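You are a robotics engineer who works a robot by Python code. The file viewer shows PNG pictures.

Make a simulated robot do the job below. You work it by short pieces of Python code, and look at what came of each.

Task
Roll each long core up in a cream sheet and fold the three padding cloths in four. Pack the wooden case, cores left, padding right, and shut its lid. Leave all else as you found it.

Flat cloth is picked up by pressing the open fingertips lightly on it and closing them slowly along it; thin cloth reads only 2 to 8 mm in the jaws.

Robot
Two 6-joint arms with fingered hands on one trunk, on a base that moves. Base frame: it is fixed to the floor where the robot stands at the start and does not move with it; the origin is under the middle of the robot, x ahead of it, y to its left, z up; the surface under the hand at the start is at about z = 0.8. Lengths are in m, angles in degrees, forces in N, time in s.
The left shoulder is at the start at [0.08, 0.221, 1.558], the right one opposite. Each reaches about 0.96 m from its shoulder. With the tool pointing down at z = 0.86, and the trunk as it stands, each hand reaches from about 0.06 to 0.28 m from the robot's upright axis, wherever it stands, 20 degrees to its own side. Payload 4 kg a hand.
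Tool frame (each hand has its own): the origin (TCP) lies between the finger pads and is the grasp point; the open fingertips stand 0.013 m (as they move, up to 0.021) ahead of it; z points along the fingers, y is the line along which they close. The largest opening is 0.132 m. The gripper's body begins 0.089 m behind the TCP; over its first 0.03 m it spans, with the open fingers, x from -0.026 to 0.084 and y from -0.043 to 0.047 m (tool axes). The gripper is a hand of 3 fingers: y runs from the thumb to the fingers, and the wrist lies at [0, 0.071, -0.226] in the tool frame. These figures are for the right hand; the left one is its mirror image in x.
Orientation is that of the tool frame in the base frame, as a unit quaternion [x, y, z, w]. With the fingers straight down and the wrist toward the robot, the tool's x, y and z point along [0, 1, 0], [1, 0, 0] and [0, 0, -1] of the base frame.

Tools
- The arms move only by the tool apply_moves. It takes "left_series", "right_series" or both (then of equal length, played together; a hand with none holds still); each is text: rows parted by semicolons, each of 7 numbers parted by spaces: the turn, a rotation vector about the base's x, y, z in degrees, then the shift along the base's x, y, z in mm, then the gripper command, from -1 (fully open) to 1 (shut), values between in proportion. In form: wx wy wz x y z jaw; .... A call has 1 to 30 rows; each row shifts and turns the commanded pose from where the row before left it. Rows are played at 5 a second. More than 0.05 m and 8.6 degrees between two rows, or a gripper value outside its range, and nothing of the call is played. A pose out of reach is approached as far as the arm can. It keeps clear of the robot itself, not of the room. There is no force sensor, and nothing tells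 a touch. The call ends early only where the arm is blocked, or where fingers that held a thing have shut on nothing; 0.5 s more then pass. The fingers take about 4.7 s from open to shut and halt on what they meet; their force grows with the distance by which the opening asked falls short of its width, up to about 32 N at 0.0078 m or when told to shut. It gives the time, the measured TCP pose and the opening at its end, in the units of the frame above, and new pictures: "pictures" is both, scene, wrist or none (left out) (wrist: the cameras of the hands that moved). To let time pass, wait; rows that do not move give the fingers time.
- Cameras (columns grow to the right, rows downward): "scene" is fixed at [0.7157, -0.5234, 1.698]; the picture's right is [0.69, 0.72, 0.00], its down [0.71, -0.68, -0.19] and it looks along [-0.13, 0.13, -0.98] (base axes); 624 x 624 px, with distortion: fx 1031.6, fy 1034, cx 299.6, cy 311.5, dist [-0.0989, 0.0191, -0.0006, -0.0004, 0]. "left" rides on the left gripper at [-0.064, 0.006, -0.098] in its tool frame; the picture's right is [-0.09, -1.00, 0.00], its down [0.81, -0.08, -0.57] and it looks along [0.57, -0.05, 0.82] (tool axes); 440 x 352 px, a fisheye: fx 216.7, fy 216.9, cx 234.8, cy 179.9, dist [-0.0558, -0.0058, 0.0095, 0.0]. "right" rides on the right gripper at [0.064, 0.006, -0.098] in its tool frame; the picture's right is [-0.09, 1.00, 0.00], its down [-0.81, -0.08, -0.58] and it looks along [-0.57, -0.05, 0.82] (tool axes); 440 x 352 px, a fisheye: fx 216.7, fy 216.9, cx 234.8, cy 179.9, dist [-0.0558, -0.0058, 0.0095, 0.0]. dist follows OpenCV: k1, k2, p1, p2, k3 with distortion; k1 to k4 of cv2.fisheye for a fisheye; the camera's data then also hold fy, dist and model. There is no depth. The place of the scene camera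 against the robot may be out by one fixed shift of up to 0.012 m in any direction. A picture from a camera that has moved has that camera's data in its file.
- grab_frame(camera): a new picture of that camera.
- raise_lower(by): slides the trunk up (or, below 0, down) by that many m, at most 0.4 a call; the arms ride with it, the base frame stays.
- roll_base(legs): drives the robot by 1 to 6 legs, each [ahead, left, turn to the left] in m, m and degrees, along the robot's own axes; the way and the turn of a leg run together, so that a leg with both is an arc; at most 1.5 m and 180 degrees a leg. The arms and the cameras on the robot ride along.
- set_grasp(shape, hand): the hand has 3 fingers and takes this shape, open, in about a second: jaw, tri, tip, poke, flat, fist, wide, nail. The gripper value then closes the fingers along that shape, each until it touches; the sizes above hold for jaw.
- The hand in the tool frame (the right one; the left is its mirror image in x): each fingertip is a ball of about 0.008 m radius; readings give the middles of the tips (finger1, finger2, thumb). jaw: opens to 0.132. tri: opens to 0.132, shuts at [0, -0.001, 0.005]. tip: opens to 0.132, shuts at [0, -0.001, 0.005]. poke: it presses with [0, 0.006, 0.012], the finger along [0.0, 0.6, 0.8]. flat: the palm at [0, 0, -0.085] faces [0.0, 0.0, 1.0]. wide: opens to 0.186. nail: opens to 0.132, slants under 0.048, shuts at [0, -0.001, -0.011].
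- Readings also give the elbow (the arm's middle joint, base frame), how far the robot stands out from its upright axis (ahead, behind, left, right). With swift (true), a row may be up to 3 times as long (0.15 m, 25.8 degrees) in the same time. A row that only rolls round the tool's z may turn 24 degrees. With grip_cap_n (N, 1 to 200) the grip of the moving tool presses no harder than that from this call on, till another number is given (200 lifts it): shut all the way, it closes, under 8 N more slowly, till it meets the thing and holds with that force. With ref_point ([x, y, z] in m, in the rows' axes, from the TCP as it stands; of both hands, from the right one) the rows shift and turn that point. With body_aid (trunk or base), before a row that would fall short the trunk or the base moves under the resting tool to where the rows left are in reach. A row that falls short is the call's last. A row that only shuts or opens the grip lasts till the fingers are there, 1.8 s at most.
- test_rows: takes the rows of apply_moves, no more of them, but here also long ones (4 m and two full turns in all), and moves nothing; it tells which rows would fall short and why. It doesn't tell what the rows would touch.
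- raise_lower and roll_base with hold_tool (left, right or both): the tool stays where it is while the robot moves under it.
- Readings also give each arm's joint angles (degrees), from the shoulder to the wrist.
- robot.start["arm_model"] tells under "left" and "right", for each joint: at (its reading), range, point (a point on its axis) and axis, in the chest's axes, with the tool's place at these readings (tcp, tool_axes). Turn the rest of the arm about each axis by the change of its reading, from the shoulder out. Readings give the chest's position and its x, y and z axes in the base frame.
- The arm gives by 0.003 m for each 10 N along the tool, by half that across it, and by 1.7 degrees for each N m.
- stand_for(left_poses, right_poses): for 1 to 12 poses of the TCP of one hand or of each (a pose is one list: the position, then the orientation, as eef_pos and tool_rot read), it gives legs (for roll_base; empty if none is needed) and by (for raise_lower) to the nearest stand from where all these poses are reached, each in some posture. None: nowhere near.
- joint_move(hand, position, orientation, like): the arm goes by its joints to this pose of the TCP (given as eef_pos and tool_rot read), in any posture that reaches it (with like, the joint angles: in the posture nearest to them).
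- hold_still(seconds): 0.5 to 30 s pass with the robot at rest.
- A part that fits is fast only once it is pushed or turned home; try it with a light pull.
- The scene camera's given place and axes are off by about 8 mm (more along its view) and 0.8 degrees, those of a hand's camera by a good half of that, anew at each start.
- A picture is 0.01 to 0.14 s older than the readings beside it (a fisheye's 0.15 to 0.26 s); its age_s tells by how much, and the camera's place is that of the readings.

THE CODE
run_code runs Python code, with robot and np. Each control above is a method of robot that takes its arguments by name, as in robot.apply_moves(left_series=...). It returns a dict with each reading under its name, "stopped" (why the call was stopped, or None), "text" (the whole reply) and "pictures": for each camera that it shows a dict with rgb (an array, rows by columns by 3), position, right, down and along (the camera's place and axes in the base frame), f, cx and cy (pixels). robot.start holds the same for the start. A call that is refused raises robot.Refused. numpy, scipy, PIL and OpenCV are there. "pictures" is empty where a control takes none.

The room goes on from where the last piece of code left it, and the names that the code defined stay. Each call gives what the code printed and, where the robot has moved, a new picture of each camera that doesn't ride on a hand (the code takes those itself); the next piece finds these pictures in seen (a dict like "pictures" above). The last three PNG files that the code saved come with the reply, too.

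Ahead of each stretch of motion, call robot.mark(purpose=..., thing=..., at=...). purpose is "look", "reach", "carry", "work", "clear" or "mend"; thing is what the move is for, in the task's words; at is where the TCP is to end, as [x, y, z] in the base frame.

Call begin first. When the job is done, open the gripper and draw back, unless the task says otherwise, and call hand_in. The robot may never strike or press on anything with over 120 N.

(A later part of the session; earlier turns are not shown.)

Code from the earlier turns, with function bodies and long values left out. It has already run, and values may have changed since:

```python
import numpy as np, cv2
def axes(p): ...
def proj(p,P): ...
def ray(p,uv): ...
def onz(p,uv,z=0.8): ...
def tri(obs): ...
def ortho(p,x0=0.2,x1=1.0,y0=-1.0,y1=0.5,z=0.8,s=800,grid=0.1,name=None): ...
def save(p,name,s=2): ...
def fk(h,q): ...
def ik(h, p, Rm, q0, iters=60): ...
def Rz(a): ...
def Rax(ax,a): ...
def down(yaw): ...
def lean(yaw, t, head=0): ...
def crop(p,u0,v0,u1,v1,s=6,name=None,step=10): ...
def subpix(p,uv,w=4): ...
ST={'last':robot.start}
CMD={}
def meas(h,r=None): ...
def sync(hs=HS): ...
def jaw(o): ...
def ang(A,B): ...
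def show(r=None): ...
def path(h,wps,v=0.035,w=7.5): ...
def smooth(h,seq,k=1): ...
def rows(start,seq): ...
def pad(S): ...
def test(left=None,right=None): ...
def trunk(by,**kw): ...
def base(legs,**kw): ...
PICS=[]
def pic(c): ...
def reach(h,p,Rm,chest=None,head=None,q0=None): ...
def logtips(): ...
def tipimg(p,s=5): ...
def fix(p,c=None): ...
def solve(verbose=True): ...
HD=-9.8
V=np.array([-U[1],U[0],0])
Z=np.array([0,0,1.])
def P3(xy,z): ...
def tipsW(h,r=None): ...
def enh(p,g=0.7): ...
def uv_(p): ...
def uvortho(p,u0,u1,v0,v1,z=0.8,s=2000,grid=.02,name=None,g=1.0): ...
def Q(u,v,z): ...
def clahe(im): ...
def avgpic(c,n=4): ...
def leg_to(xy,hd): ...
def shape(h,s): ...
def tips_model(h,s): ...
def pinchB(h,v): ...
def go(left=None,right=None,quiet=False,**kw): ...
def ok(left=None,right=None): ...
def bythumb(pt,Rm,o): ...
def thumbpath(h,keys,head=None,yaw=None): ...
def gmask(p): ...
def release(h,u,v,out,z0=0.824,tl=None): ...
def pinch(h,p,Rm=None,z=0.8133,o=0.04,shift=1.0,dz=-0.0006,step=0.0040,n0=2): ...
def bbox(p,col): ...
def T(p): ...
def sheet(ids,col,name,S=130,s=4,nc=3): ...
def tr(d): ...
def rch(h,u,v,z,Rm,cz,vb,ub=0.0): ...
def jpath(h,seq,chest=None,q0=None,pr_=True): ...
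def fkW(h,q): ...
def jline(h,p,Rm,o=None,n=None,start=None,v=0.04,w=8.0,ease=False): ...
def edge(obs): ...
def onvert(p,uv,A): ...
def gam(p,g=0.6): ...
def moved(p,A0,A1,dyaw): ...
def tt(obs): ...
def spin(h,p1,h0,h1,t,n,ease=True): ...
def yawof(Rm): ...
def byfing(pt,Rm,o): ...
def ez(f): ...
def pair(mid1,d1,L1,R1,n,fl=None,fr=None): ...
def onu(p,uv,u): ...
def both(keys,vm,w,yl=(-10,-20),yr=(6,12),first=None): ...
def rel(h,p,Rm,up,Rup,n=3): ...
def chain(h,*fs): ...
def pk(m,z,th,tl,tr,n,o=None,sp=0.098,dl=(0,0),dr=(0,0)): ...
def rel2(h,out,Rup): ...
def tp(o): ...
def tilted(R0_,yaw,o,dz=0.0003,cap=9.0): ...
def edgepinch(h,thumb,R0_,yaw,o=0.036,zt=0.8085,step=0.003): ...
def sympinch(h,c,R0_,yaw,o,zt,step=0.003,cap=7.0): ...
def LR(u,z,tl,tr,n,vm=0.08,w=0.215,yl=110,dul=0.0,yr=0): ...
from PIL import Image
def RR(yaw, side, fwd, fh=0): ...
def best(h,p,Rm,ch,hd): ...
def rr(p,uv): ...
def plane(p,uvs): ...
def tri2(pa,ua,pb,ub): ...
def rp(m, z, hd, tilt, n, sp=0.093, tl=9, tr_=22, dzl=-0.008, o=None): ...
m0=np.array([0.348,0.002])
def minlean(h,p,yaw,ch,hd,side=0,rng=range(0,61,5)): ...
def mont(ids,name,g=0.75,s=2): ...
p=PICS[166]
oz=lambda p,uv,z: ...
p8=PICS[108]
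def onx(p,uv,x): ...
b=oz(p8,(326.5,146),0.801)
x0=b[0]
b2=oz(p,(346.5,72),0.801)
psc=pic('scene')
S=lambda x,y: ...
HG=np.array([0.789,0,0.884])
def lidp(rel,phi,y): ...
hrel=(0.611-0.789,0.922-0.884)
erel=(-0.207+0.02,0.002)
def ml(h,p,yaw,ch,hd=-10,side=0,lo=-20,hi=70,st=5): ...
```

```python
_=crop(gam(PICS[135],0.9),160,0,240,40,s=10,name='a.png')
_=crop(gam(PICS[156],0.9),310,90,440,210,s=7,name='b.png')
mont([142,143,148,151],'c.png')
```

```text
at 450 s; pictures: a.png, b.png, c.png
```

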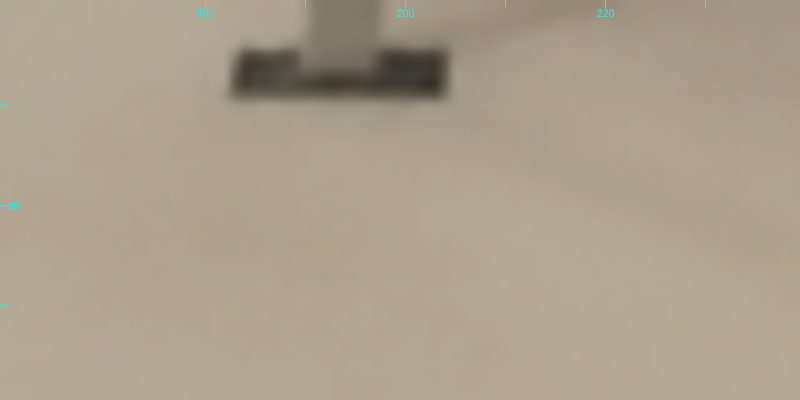

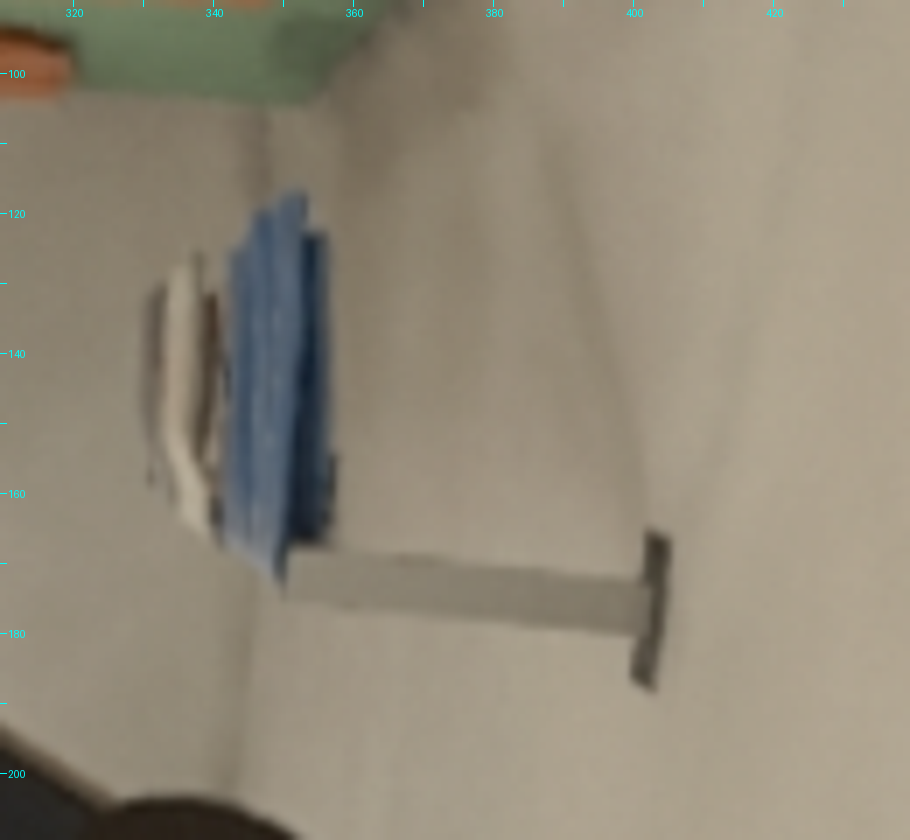

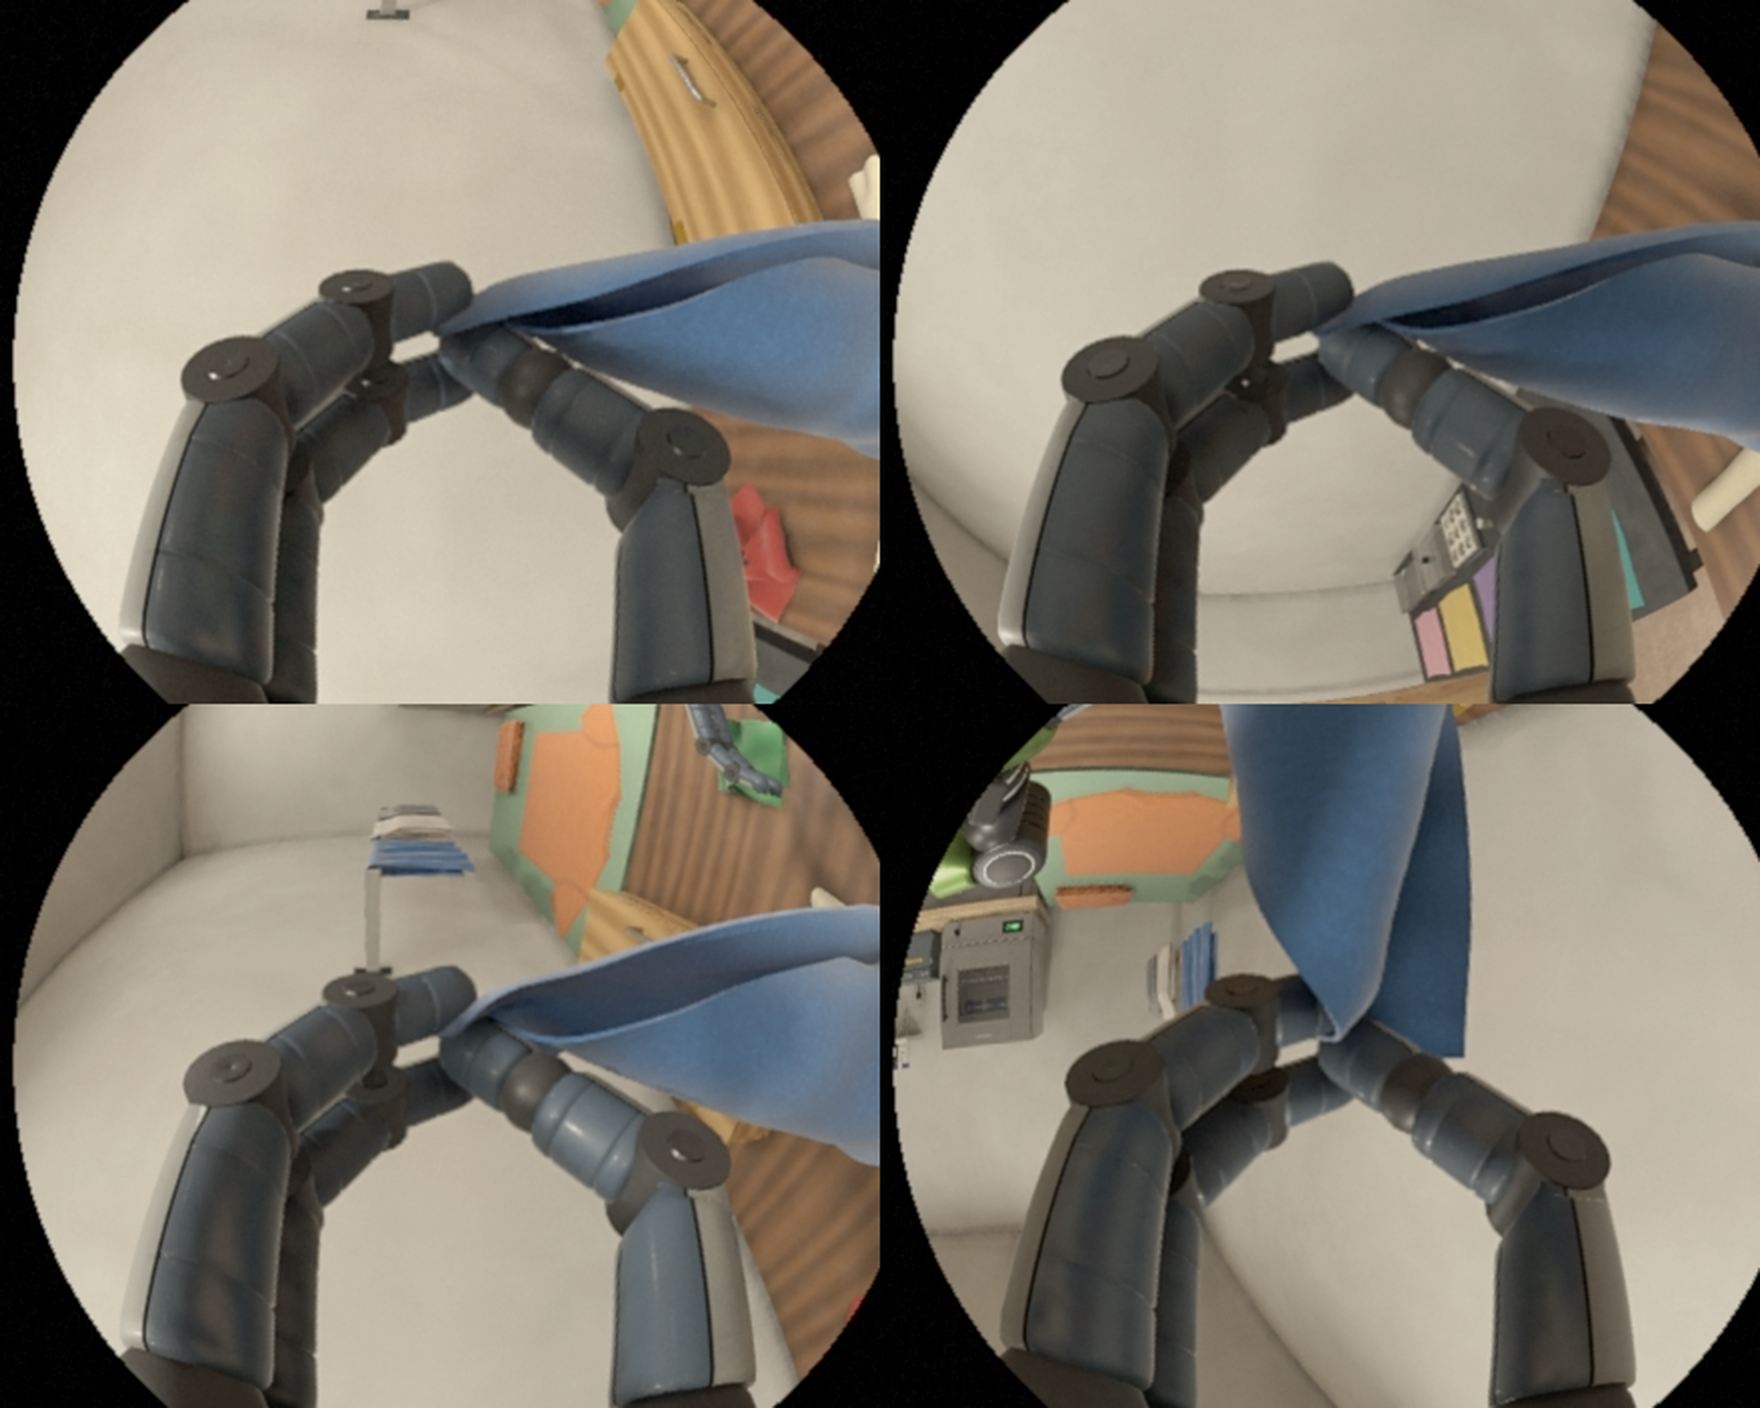

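```python
for a,b in [((204.3,9.3),(405,166)),((182.7,9.3),(403,188))]:
    P_,e=tri2(PICS[135],a,PICS[156],b); print(T(P_).round(3),round(e,4))
P_,e=tri2(PICS[135],(193.5,7),PICS[148],(186,134)); print(T(P_).round(3),round(e,4))
P_,e=tri2(PICS[156],(402.5,176.5),PICS[148],(186,134)); print(T(P_).round(3),round(e,4))
print('table far edge',[T(oz(psc,S(*uv),0.801)).round(3) for uv in [(935,787),(730,935)]])
```

```text
[ 1.003 -0.846  1.274] 0.0125
[ 1.008 -0.852  1.368] 0.0135
[ 0.986 -0.84   1.327] 0.0015
[ 1.042 -0.941  1.326] 0.0108
table far edge [array([ 0.965, -0.172,  0.801]), array([ 0.965, -0.318,  0.801])]
at 450 s; pictures: none, as the robot has not moved
```

```python
S1=Q(0.23,-0.35,0); bnow=np.array([*ST['last']['robot x, y, heading'][:2],0]); dS=S1-bnow; print(dS,T(bnow))
ch=P3(S1,1.573)
pRh=np.array([0.598,-0.573,0.985]); pLw=np.array([0.525,-0.405,1.0])
print(ml('right',pRh,0,ch,lo=0),ml('left',pLw,0,ch,lo=30),[ml('right',lidp(hrel,ph,-0.573)-0.005*Z,0,ch,lo=-10,st=2) for ph in (0,10,20,28)],ml('right',np.array([0.611,-0.573,0.911]),0,ch,lo=-10,st=2))
RRh=RR(0,0,28); RLw=RR(0,0,60)
sl=jline('left',pLw-dS,RLw,0.036); sr=jline('right',pRh-dS,RRh,0.04,n=len(sl))
_=jpath('left',sl[::2]); _=jpath('right',sr[::2]); print(len(sl),ok(sl,sr))
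```

```text
[ 0.15867049 -0.44514095  0.        ] [-0.00212237  0.06163818  0.        ]
25 30 [12, 18, 24, 26] 10
[0.43  0.173 0.913] [-10, -7, 0, 94, 35, -75, 96] 0.000
[0.411 0.162 0.912] [-18, -9, 0, 96, 26, -76, 92] 0.000
[0.397 0.153 0.918] [-25, -11, 0, 99, 18, -78, 89] 0.000
[0.385 0.145 0.928] [-33, -13, 0, 102, 10, -79, 85] 0.000
[0.376 0.135 0.943] [-41, -15, 0, 105, 2, -80, 81] 0.000
[0.368 0.123 0.963] [-48, -18, 0, 107, -6, -82, 77] 0.000
[0.359 0.11  0.987] [-56, -20, 0, 110, -15, -83, 73] 0.000
[0.331 0.068 0.919] [-34, -18, 0, 103, 35, -68, 78] 0.000
[0.362 0.054 0.928] [-32, -16, 0, 103, 30, -75, 67] 0.000
[0.39  0.038 0.938] [-29, -14, 0, 103, 25, -82, 56] 0.000
[0.413 0.022 0.949] [-26, -12, 0, 103, 20, -88, 45] 0.000
[0.431 0.003 0.959] [-23, -9, 0, 103, 15, -95, 34] 0.000
[ 0.444 -0.017  0.969] [-20, -7, 0, 104, 9, -102, 23] 0.000
[ 0.453 -0.04   0.98 ] [-18, -5, 0, 104, 4, -108, 12] 0.000
14 rows: every row is in reach
left fingertips at the last pose, as now bent (base frame): [[0.387, 0.029, 1.026], [0.387, 0.053, 1.026], [0.352, 0.04, 0.968]]
right fingertips at the last pose, as now bent (base frame): [[0.47, -0.114, 0.997], [0.47, -0.138, 0.997], [0.41, -0.126, 0.967]]
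14 True
at 450 s; pictures: scene
```

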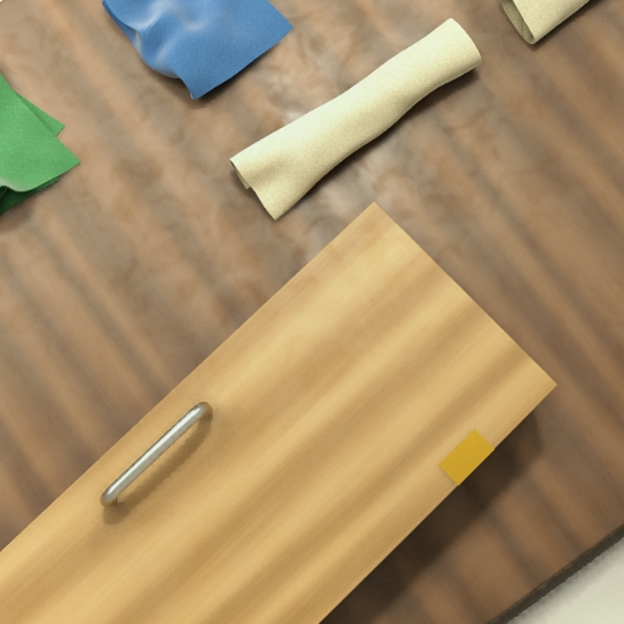

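```python
def hsph(h,p,Rm,o):
    sx=1 if h=='right' else -1; t=o/2+0.008; k=min(0.048+0.35*o/2*1.0,0.072); S_=[]
    for x,sg in ((0.012,1),(-0.012,1),(0,-1)):
        a=np.array([x,sg*t,0.005]); b=np.array([x*1.25,sg*max(k,t+0.003),-0.030-0.1*o]); c=np.array([x*1.25,sg*0.034,-0.092])
        S_+=[(a,0.008),(a+(b-a)*0.33,0.009),(a+(b-a)*0.66,0.0105),(b,0.0125),(b+(c-b)*0.33,0.0125),(b+(c-b)*0.66,0.0125),(c,0.013)]
    S_+=[((0,0.012,-0.112),0.034),((0,-0.012,-0.112),0.034),((0,0,-0.15),0.043),((0,0.03,-0.19),0.045),((0,0.071,-0.226),0.05),((sx*0.062,0.006,-0.108),0.024),((sx*0.036,0.004,-0.112),0.024)]
    C=np.array([s_[0] for s_ in S_],float); return C@Rm.T+p,np.array([s_[1] for s_ in S_])
def hgap(a,b):
    A_,ra=hsph('left',*a); B_,rb=hsph('right',*b)
    return (np.linalg.norm(A_[:,None]-B_[None],axis=2)-ra[:,None]-rb[None]).min()
def hdist(sl,sr):
    S_,n=pad({h:s_ for h,s_ in (('left',sl),('right',sr)) if s_})
    return np.array([hgap(S_['left'][i] if 'left' in S_ else CMD['left'],S_['right'][i] if 'right' in S_ else CMD['right']) for i in range(n)])
print('check: red ridge hold',hgap(*[w[:2]+(0.0,) for w in rp(m0,0.93,17,0,1)]))
pLw=np.array([0.53,-0.385,1.0])
sl=jline('left',pLw-dS,RLw,0.036); sr=jline('right',pRh-dS,RRh,0.04,n=len(sl)-3)
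print(hdist(sl,sr).round(3),ok(sl,sr))
legs=[[0.0,-0.14,0.0],[0.232,-0.272,0.0]]
print(leg_to(S1,-9.9))
```

```text
check: red ridge hold 0.0340234492588394
14 rows: every row is in reach
left fingertips at the last pose, as now bent (base frame): [[0.392, 0.048, 1.026], [0.392, 0.072, 1.026], [0.357, 0.06, 0.968]]
right fingertips at the last pose, as now bent (base frame): [[0.47, -0.114, 0.997], [0.47, -0.138, 0.997], [0.41, -0.126, 0.967]]
[ 0.036  0.01  -0.009 -0.016 -0.011  0.004 -0.001  0.005  0.018  0.035
  0.053  0.062  0.073  0.079] True
[0.23284046430549238, -0.4112324256658978, 0.0]
at 450 s; pictures: scene
```

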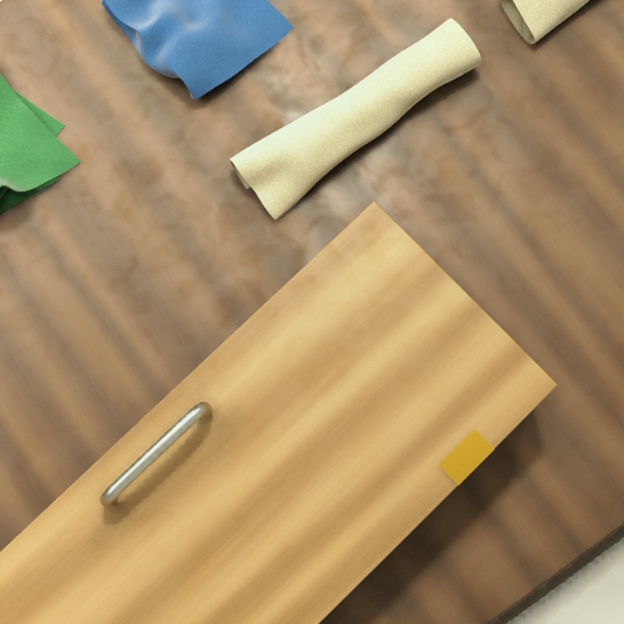

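```python
sr=smooth('right',path('right',[(Q(0.375,-0.035,0.945),lean(HD-40,22,HD+12),0.045,4),(pRh-dS,RRh,0.04,7)]),1)
sl=jline('left',pLw-dS,RLw,0.036)
n=len(sl); sl=[(p_+V*0.04*np.sin(np.pi*(i+1)/n)+Z*0.02*np.sin(np.pi*(i+1)/n),R_,o_) for i,(p_,R_,o_) in enumerate(sl)]
g=hdist(sl,sr); print(g.round(3))
if g.min()>0.025 and ok(sl,sr):
    robot.mark(purpose='reach',thing="wooden case's lid",at=[0.611,-0.573,0.911])
    r=go(sl,sr)
    if not r['bad']:
        r=base([[0.0,-0.13,0.0],[0.2328,-0.2812,0.0]])
        print(r['text'][:300]); show()
        pl=pic('left'); prr=pic('right')
        Image.fromarray(np.hstack([gam(pl,0.8)['rgb'],gam(prr,0.8)['rgb']])).resize((1760,704)).save('b.png')
```

```text
[0.06  0.063 0.075 0.087 0.089 0.088 0.076 0.067 0.061 0.061 0.065 0.069
 0.075 0.079]
14 rows: every row is in reach
left fingertips at the last pose, as now bent (base frame): [[0.392, 0.049, 1.026], [0.391, 0.073, 1.026], [0.357, 0.06, 0.968]]
right fingertips at the last pose, as now bent (base frame): [[0.47, -0.114, 0.996], [0.47, -0.138, 0.997], [0.41, -0.126, 0.967]]
t 453.6 stopped None base [0.0084, 0.061, -9.9] chest z 1.5731
left [0.3709 0.06   0.9998] err mm [-0.4 -0.1 -0.2] ang 0.1 open 0.0367 q [-58, -24, 0, 114, -19, -82, 69]
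right [ 0.438  -0.1251  0.9864] err mm [-1.3  2.8  1.4] ang 0.5 open 0.0397 q [-17, -5, 0, 105, 2, -112, 8]
t 457.4 stopped None base [0.1666, -0.3788, -9.8] chest z 1.573
left [ 0.5304 -0.383   0.9993] err mm [0. 0. 0.] ang 0.0 open 0.0371 q [-58, -24, 0, 114, -19, -82, 69]
right [ 0.5979 -0.568   0.9854] err mm [0. 0. 0.] ang 0.0 open 0.0396 q [-17, -5, 0, 105, 2, -112, 8]
time_s: 457.4
left_eef_pos: [0.5304, -0.383, 0.9993]
left_tool_rot: [0.61, 0.615, 0.355, 0.352]
left_opening: 0.0371
left_shape: jaw
left_fingertips: [[-0.0118, 0.0259, 0.0049], [0.0122, 0.0257, 0.0046], [0.0001, -0.0282, 0.0035]]
left_joint angles: [-57.8, -24.3, 0.0, 113.6, -18.7, -81.9, 69.4]
lef
t 457.4 stopped None base [0.1666, -0.3788, -9.8] chest z 1.573
left [ 0.5304 -0.383   0.9993] err mm [0. 0. 0.] ang 0.0 open 0.0371 q [-58, -24, 0, 114, -19, -82, 69]
right [ 0.5979 -0.568   0.9854] err mm [0. 0. 0.] ang 0.0 open 0.0396 q [-17, -5, 0, 105, 2, -112, 8]
at 457 s; pictures: scene, b.png
```

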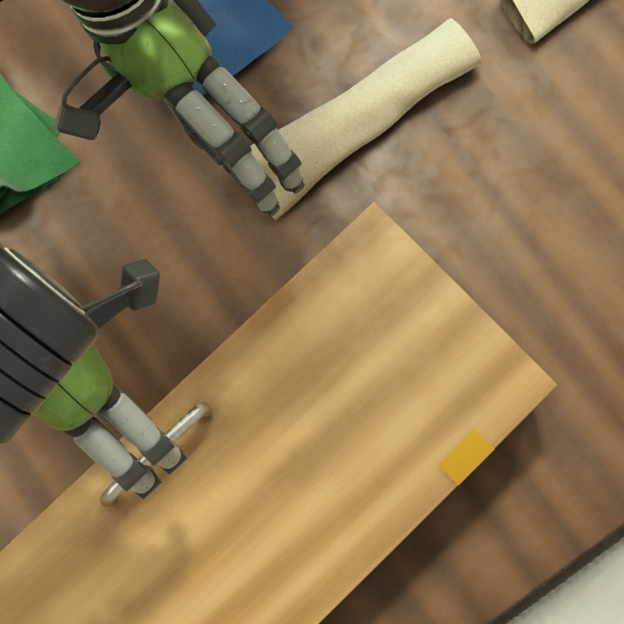

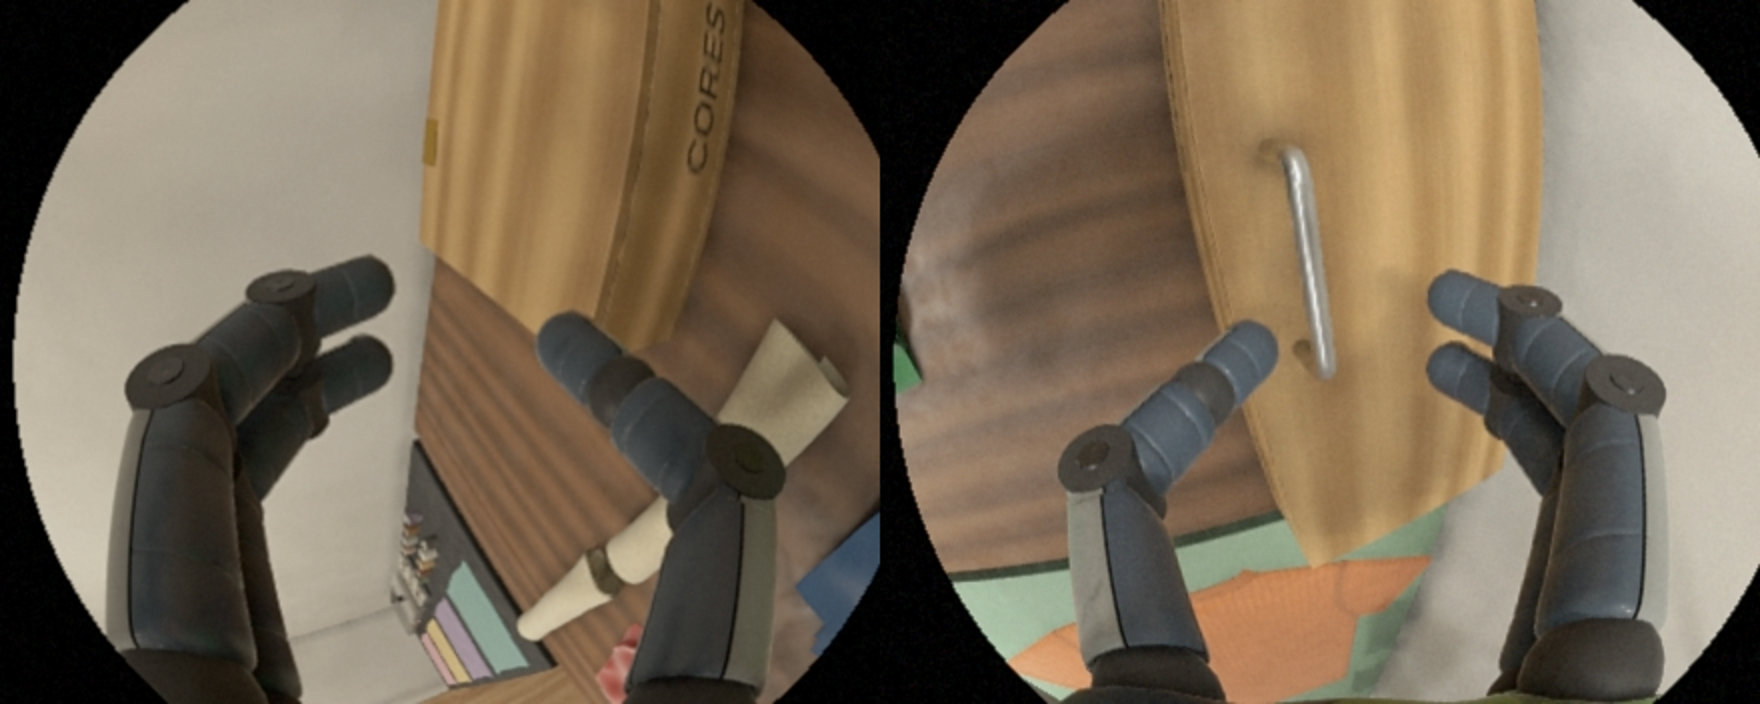

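```python
psc2=pic('scene')
_=crop(prr,170,55,250,205,s=7,name='c.png')
c2,n2=plane(prr,[(208.5,85),(212,105),(216,130),(219.5,155),(222,175)])
cs=np.asarray(fix(psc)['position'])
for uv in [S(180,728),S(235,680),S(290,628)]:
    dd=ray(psc,uv)[0]; print((cs+dd*((c2-cs)@n2/(dd@n2))).round(4))
for uv in [(208.5,85),(216,130),(222,175)]: print(oz(prr,uv,0.922).round(4))
print('posts',oz(prr,(196.5,73.5),0.891).round(4),oz(prr,(210.5,175),0.891).round(4))
print('front edge',[oz(prr,uv,0.891).round(4).tolist() for uv in [(144,10),(154,90),(168,150),(217,283)]])
print('back edge',[oz(prr,uv,0.891).round(4).tolist() for uv in [(328,10),(331,80),(329,130)]])
print('L cam', [oz(pl,uv,0.891).round(4).tolist() for uv in [(210.5,120),(218,10),(323,10),(312,90),(299,160)]])
```

```text
[ 0.6113 -0.6082  0.9282]
[ 0.6122 -0.5728  0.9247]
[ 0.6121 -0.5355  0.924 ]
[ 0.6122 -0.5291  0.922 ]
[ 0.6134 -0.5668  0.922 ]
[ 0.613 -0.61   0.922]
posts [ 0.6138 -0.5212  0.891 ] [ 0.6115 -0.6264  0.891 ]
front edge [[0.5759, -0.4517, 0.891], [0.5748, -0.5268, 0.891], [0.5753, -0.5845, 0.891], [0.584, -0.8371, 0.891]]
back edge [[0.7942, -0.4412, 0.891], [0.7935, -0.5438, 0.891], [0.795, -0.6186, 0.891]]
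L cam [[0.7932, -0.3102, 0.891], [0.8002, -0.5218, 0.891], [0.5799, -0.5047, 0.891], [0.5788, -0.4199, 0.891], [0.5744, -0.3449, 0.891]]
at 457 s; pictures: c.png
```

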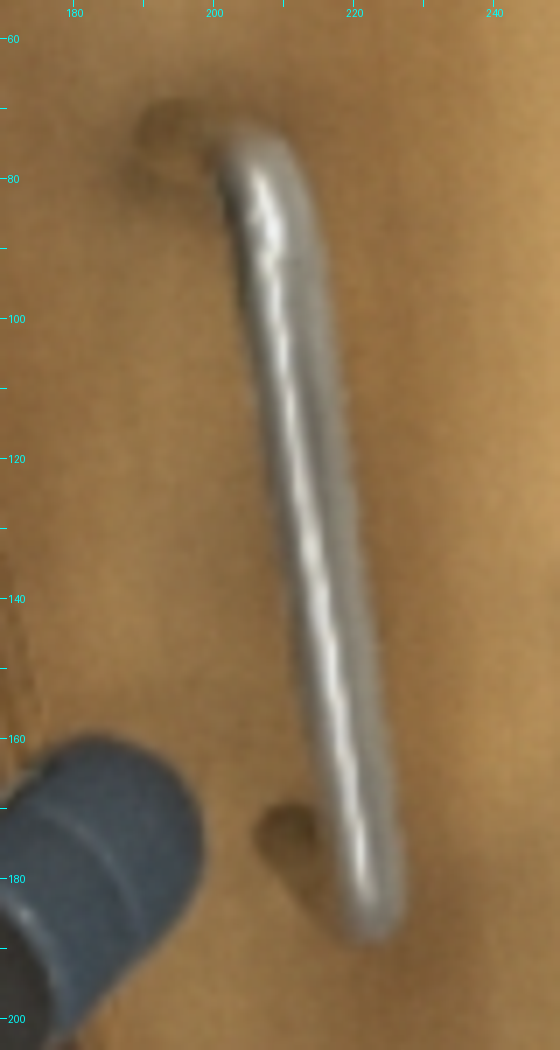

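```python
HG=np.array([0.790,0,0.884]); hrel=(0.612-0.790,0.924-0.884)
def hand_on_handle(ph,ln,dep=0.005):
    Rm=RR(0,0,ln); return lidp(hrel,ph,-0.573)+dep*Rm[:,2],Rm
p0,R0_=hand_on_handle(0,14,0.009)
sr=path('right',[(p0-0.028*RR(0,0,20)[:,2],RR(0,0,20),0.033,3),(p0,R0_,0.031,3),(None,None,0.0,7),(None,None,None,1)])
CMDk=list(CMD['right']); 
arc=[(*hand_on_handle(ph,ln),0.0) for ph,ln in ((0.5,15),(2,16),(5,17.5),(9,19),(13,21),(17,23),(21,25),(24,26),(26,27))]
sr=sr+arc
_=jpath('right',sr[::2]); print(hdist(None,sr).min())
if ok(None,sr):
    robot.mark(purpose='work',thing="wooden case's lid",at=sr[-1][0].tolist())
    r=go(None,sr,grip_cap_n=12)
    pl=pic('left'); prr=pic('right')
    Image.fromarray(np.hstack([gam(pl,0.8)['rgb'],gam(prr,0.8)['rgb']])).resize((1760,704)).save('b.png')
```

```text
[ 0.688 -0.459  0.971] [-16, -2, 0, 100, 2, -113, 7] 0.000
[ 0.693 -0.462  0.942] [-15, 1, 0, 91, 2, -113, 6] 0.000
[ 0.7   -0.461  0.924] [-15, 5, 0, 84, 2, -113, 6] 0.000
[ 0.703 -0.46   0.915] [-15, 7, 0, 80, 3, -113, 5] 0.000
[ 0.703 -0.46   0.915] [-15, 7, 0, 80, 3, -113, 5] 0.000
[ 0.703 -0.46   0.915] [-15, 7, 0, 80, 3, -113, 5] 0.000
[ 0.703 -0.46   0.915] [-15, 7, 0, 80, 3, -113, 5] 0.000
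[ 0.702 -0.46   0.921] [-15, 6, 0, 82, 2, -113, 6] 0.000
[ 0.706 -0.46   0.935] [-15, 5, 0, 86, 2, -113, 6] 0.000
[ 0.716 -0.458  0.958] [-15, 4, 0, 91, 2, -114, 6] 0.000
[ 0.728 -0.456  0.981] [-15, 4, 0, 95, 2, -113, 6] 0.000
[ 0.738 -0.454  0.994] [-15, 4, 0, 96, 1, -113, 6] 0.000
0.07821215334117879
23 rows: every row is in reach
right fingertips at the last pose, as now bent (base frame): [[0.677, -0.561, 1.002], [0.677, -0.585, 1.003], [0.624, -0.573, 0.977]]
t 464.1 stopped None base [0.1666, -0.3787, -9.8] chest z 1.573
left [ 0.5302 -0.382   0.9994] err mm [-0.2  1.   0.1] ang 0.2 open 0.0371 q [-58, -24, 0, 114, -19, -82, 70]
right [ 0.6504 -0.572   0.9935] err mm [ 0.6  1.  -0. ] ang 0.4 open 0.0 q [-16, 3, 0, 98, 1, -114, 6]
at 464 s; pictures: scene, b.png
```

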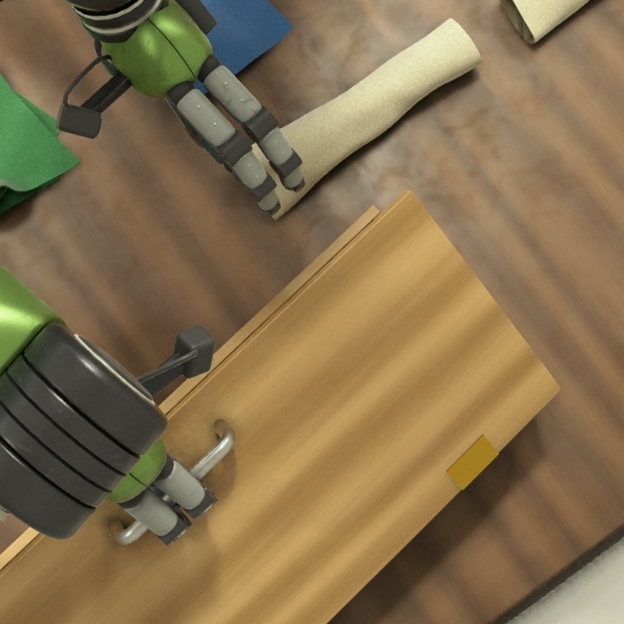

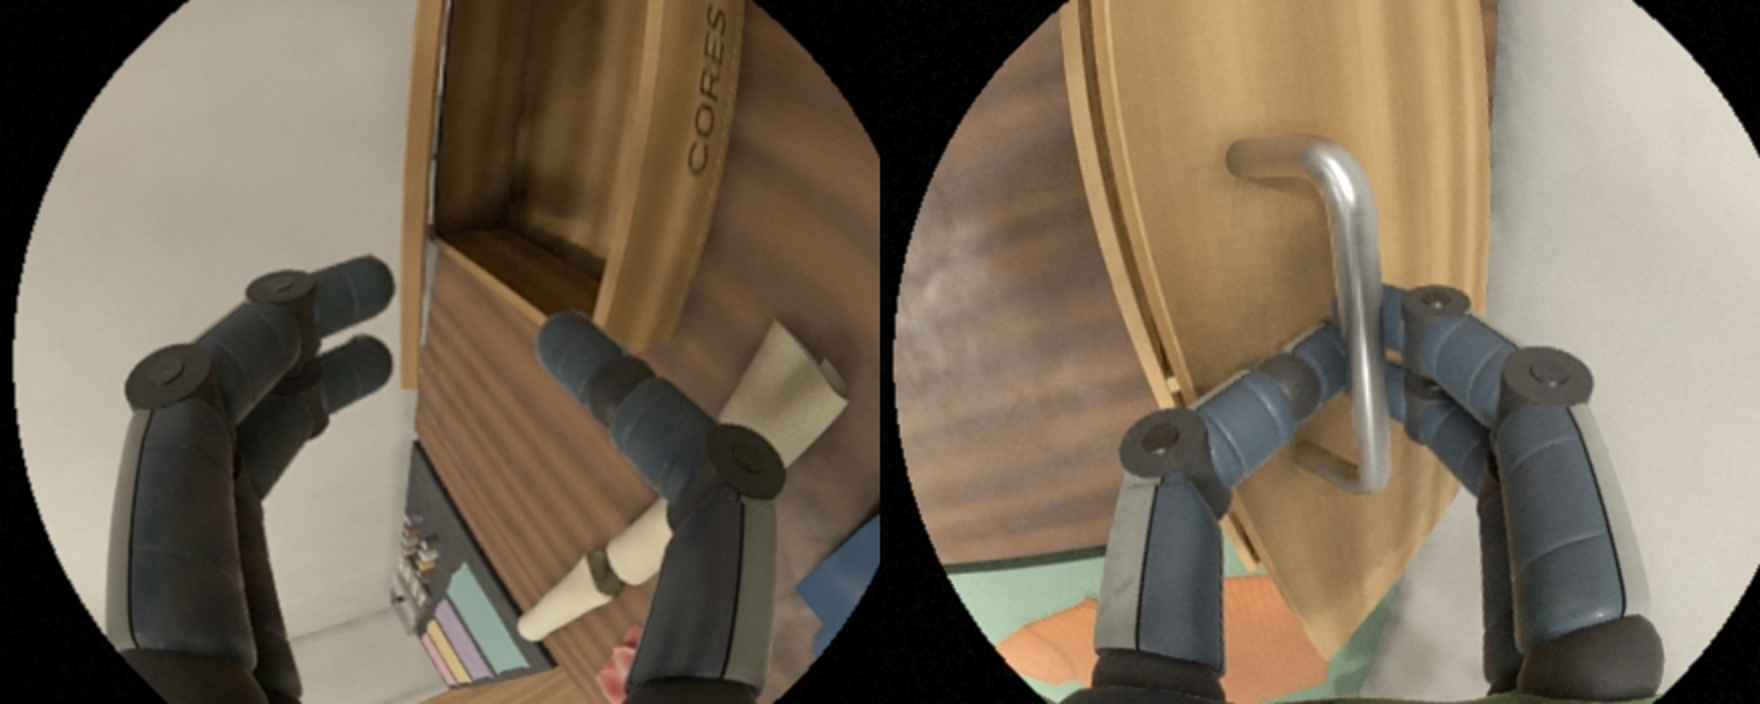

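```python
psc2=pic('scene')
_=crop(psc2,350,170,440,240,s=9,name='c.png')
print(tri2(pl,(200.7,194.5),psc2,(411.5,190.5)))
print(tri2(pl,(208.5,195),psc2,(406,193)))
print('back corner',tri2(pl,(215,119),psc2,(560,388)))
print(lidp((0.581-0.790,0.892-0.884),26,-0.311),lidp((0.581-0.790,0.882-0.884),26,-0.311))
```

```text
(array([ 0.6068669 , -0.30802551,  0.98408328]), np.float64(0.004403781597732835))
(array([ 0.60366067, -0.30912962,  0.97699642]), np.float64(0.006807606469702588))
back corner (array([ 0.79124804, -0.30890112,  0.88091746]), np.float64(0.0008167215632330769))
[ 0.60565901 -0.311       0.98280992] [ 0.6012753  -0.311       0.97382198]
at 464 s; pictures: c.png
```

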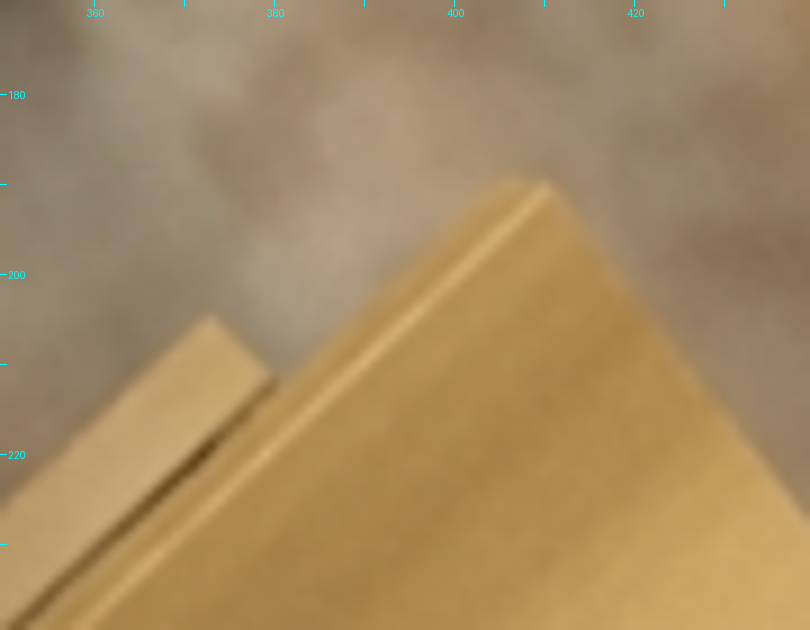

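```python
def fork(ph,ln,off=0.0,dep=0.025,y=-0.385):
    Rm=RR(0,0,ln); return lidp((-0.209+dep,0.003+off),ph,y)-0.005*Rm[:,2],Rm
f0=fork(26,61,0.0,dep=-0.022); f1=fork(26,61,0.001); f2=fork(26,61,0.0095)
sl=path('left',[(*f0,0.033,2),(*f1,0.031,3),(*f2,0.030,2),(None,None,None,6)])
pr0,Rr0,_=CMD['right']; zt,yt=Rr0[:,2],Rr0[:,1]
sr=path('right',[(pr0,Rr0,0.0,7),(pr0+0.003*yt,None,0.021,4),(pr0+0.003*yt-0.03*zt,RR(0,0,31),0.024,2),(np.array([0.565,-0.58,1.045]),RR(0,0,40),0.04,3),(np.array([0.50,-0.57,1.02]),RR(-3,0,42),0.055,4)])
arc=[(*fork(ph,np.interp(ph,[26,60,92],[61,50,37]),np.interp(ph,[26,70,92],[0.0095,0.007,0.004])),0.030) for ph in (26,27,30,35,41,48,55,62,69,76,82,87,90,92)]
sl=sl+arc
_=jpath('left',sl[::3]); _=jpath('right',sr[8::3]); g=hdist(sl,sr); print(g.round(3))
print(len(sl),ok(sl,sr))
```

```text
[ 0.612 -0.284  0.995] [-52, -22, 0, 111, -18, -80, 64] 0.000
[ 0.664 -0.276  0.977] [-42, -17, 0, 104, -17, -75, 55] 0.000
[ 0.682 -0.273  0.978] [-40, -15, 0, 103, -16, -74, 52] 0.000
[ 0.682 -0.273  0.978] [-40, -15, 0, 103, -16, -74, 52] 0.000
[ 0.682 -0.273  0.978] [-40, -15, 0, 103, -16, -74, 52] 0.000
[ 0.689 -0.272  0.989] [-38, -14, 0, 105, -15, -77, 49] 0.000
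[ 0.727 -0.265  1.031] [-30, -8, 0, 109, -9, -90, 39] 0.000
[ 0.785 -0.255  1.063] [-23, 3, 0, 105, -4, -103, 31] 0.000
[ 0.839 -0.246  1.072] [-17, 14, 0, 94, 0, -109, 27] 0.000
[ 0.739 -0.454  0.994] [-15, 4, 0, 96, 1, -113, 5] 0.000
[ 0.734 -0.455  1.008] [-15, 2, 0, 101, 1, -114, 6] 0.000
[ 0.679 -0.469  1.037] [-16, -11, 0, 117, 0, -110, 6] 0.000
[ 0.623 -0.476  1.032] [-18, -22, 0, 125, 1, -101, 9] 0.000
[0.092 0.085 0.084 0.077 0.07  0.067 0.064 0.064 0.065 0.065 0.066 0.066
 0.069 0.064 0.064 0.066 0.062 0.07  0.088 0.109 0.127 0.148 0.17  0.189
 0.206 0.215 0.222]
27 rows: every row is in reach
left fingertips at the last pose, as now bent (base frame): [[0.823, -0.396, 1.084], [0.823, -0.372, 1.084], [0.78, -0.384, 1.052]]
right fingertips at the last pose, as now bent (base frame): [[0.504, -0.558, 1.02], [0.504, -0.582, 1.019], [0.499, -0.57, 1.017]]
27 True
at 464 s; pictures: scene
```

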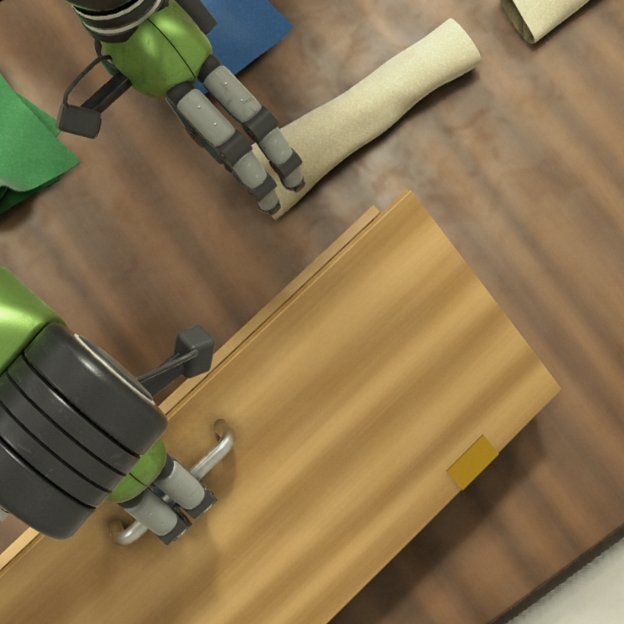

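```python
def boxd(C,lo,hi):
    d=np.maximum(np.maximum(lo-C,C-hi),0); out=np.linalg.norm(d,axis=1)
    ins=np.minimum(np.max(np.maximum(lo-C,C-hi),axis=1),0); return out+ins
def lidgap(h,s_,ph):
    C,r_=hsph(h,*s_); a=np.radians(ph); X=C-HG; x=X[:,0]*np.cos(a)-X[:,2]*np.sin(a); z=X[:,0]*np.sin(a)+X[:,2]*np.cos(a)
    return (boxd(np.c_[x,C[:,1],z],np.array([-0.209,-0.84,-0.002]),np.array([0,-0.31,0.008]))-r_).min()
phs=[26]*13+[26,27,30,35,41,48,55,62,69,76,82,87,90,92]
gr=np.array([lidgap('right',sr[min(i,len(sr)-1)],ph) for i,ph in enumerate(phs)]); gl=np.array([lidgap('left',sl[i],ph) for i,ph in enumerate(phs)])
print(gr.round(3)); print(gl.round(3))
if gr.min()>-0.003:
    robot.mark(purpose='work',thing="wooden case's lid",at=sl[-1][0].tolist())
    r=go(sl,sr)
    pl=pic('left'); prr=pic('right')
    Image.fromarray(np.hstack([gam(pl,0.8)['rgb'],gam(prr,0.8)['rgb']])).resize((1760,704)).save('b.png')
```

```text
[0.002 0.002 0.002 0.002 0.002 0.002 0.002 0.002 0.001 0.001 0.001 0.011
 0.021 0.023 0.039 0.06  0.058 0.069 0.096 0.131 0.154 0.179 0.204 0.226
 0.241 0.25  0.255]
[0.038 0.02  0.012 0.01  0.009 0.005 0.    0.    0.    0.    0.    0.
 0.    0.    0.001 0.001 0.001 0.001 0.001 0.001 0.001 0.001 0.001 0.001
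 0.001 0.001 0.001]
t 471.5 stopped None base [0.1665, -0.3787, -9.8] chest z 1.573
left [ 0.7986 -0.3847  1.0717] err mm [-1.8  0.3  0.1] ang 0.4 open 0.0292 q [-16, 16, 0, 92, 2, -111, 26]
right [ 0.4998 -0.5695  1.0206] err mm [-0.2  0.5  0.6] ang 0.2 open 0.0544 q [-22, -29, 0, 127, 1, -96, 14]
at 471 s; pictures: scene, b.png
```

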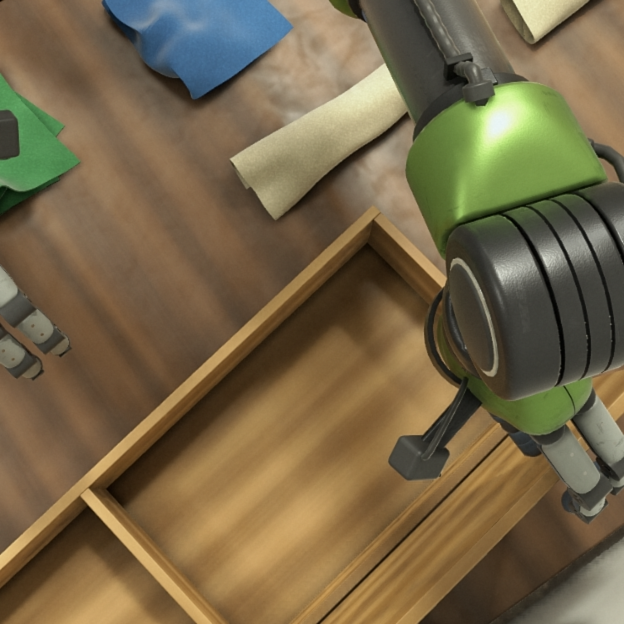

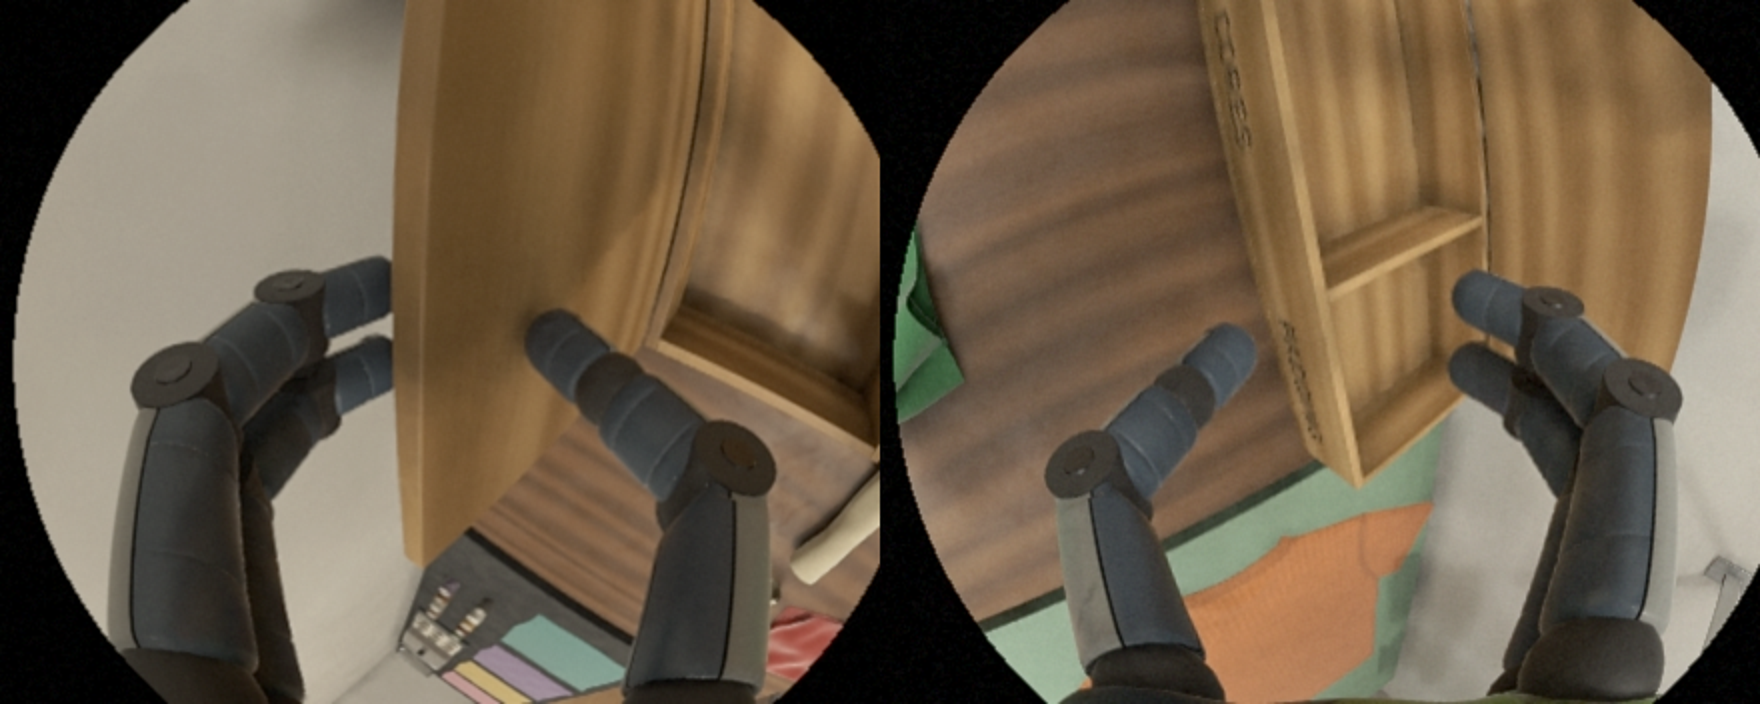

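```python
def lidang(psc_,uvs):
    out=[]
    c=np.asarray(fix(psc_)['position'])
    for uv in uvs:
        d=ray(psc_,uv)[0]; ts=np.linspace(0.4,0.9,5001); P_=c+ts[:,None]*d; rr_=np.hypot(P_[:,0]-HG[0],P_[:,2]-HG[2]); i=np.argmax(rr_<0.209)
        out.append(round(float(np.degrees(np.arctan2(P_[i,2]-HG[2],HG[0]-P_[i,0]))),1))
    return out
psc2=pic('scene'); print(lidang(psc2,[(421,622),(500,538)]))
print('divider',[oz(psc2,uv,0.881).round(4).tolist() for uv in [(90,487),(82,494),(225,622),(208,622)]])
print('inner corners',[oz(psc2,uv,0.881).round(4).tolist() for uv in [(373,222),(374,205),(292,622),(315,622),(0,566),(0,552)]])
sl=[(*fork(ph,ln,0.0),0.036) for ph,ln in ((94,36),(96,35),(98,34),(99,33.5))]
print([round(lidgap('left',sl[-1],ph),4) for ph in (94,96,97,98,100,102,104)])
if ok(sl,None):
    r=go(sl,None)
    psc2=pic('scene'); pl=pic('left')
    Image.fromarray(gam(pl,0.8)['rgb']).resize((880,704)).save('b.png')
```

```text
[95.2, 94.7]
divider [[0.5916, -0.6327, 0.881], [0.5913, -0.641, 0.881], [0.74, -0.6261, 0.881], [0.731, -0.6356, 0.881]]
inner corners [[0.5921, -0.3218, 0.881], [0.5823, -0.311, 0.881], [0.7756, -0.5888, 0.881], [0.7878, -0.576, 0.881], [0.5884, -0.7254, 0.881], [0.5804, -0.7182, 0.881]]
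[np.float64(-0.0084), np.float64(-0.0026), np.float64(0.0004), np.float64(0.0033), np.float64(0.0026), np.float64(-0.0044), np.float64(-0.0115)]
4 rows: every row is in reach
left fingertips at the last pose, as now bent (base frame): [[0.839, -0.396, 1.078], [0.839, -0.372, 1.078], [0.8, -0.384, 1.053]]
t 472.7 stopped None base [0.1665, -0.3787, -9.8] chest z 1.573
left [ 0.817  -0.3844  1.0694] err mm [-2.   0.6 -0. ] ang 0.4 open 0.0348 q [-14, 21, 0, 86, 3, -112, 24]
right [ 0.4999 -0.5694  1.0207] err mm [-0.1  0.6  0.7] ang 0.2 open 0.0544 q [-22, -29, 0, 127, 1, -95, 14]
at 473 s; pictures: scene, b.png
```

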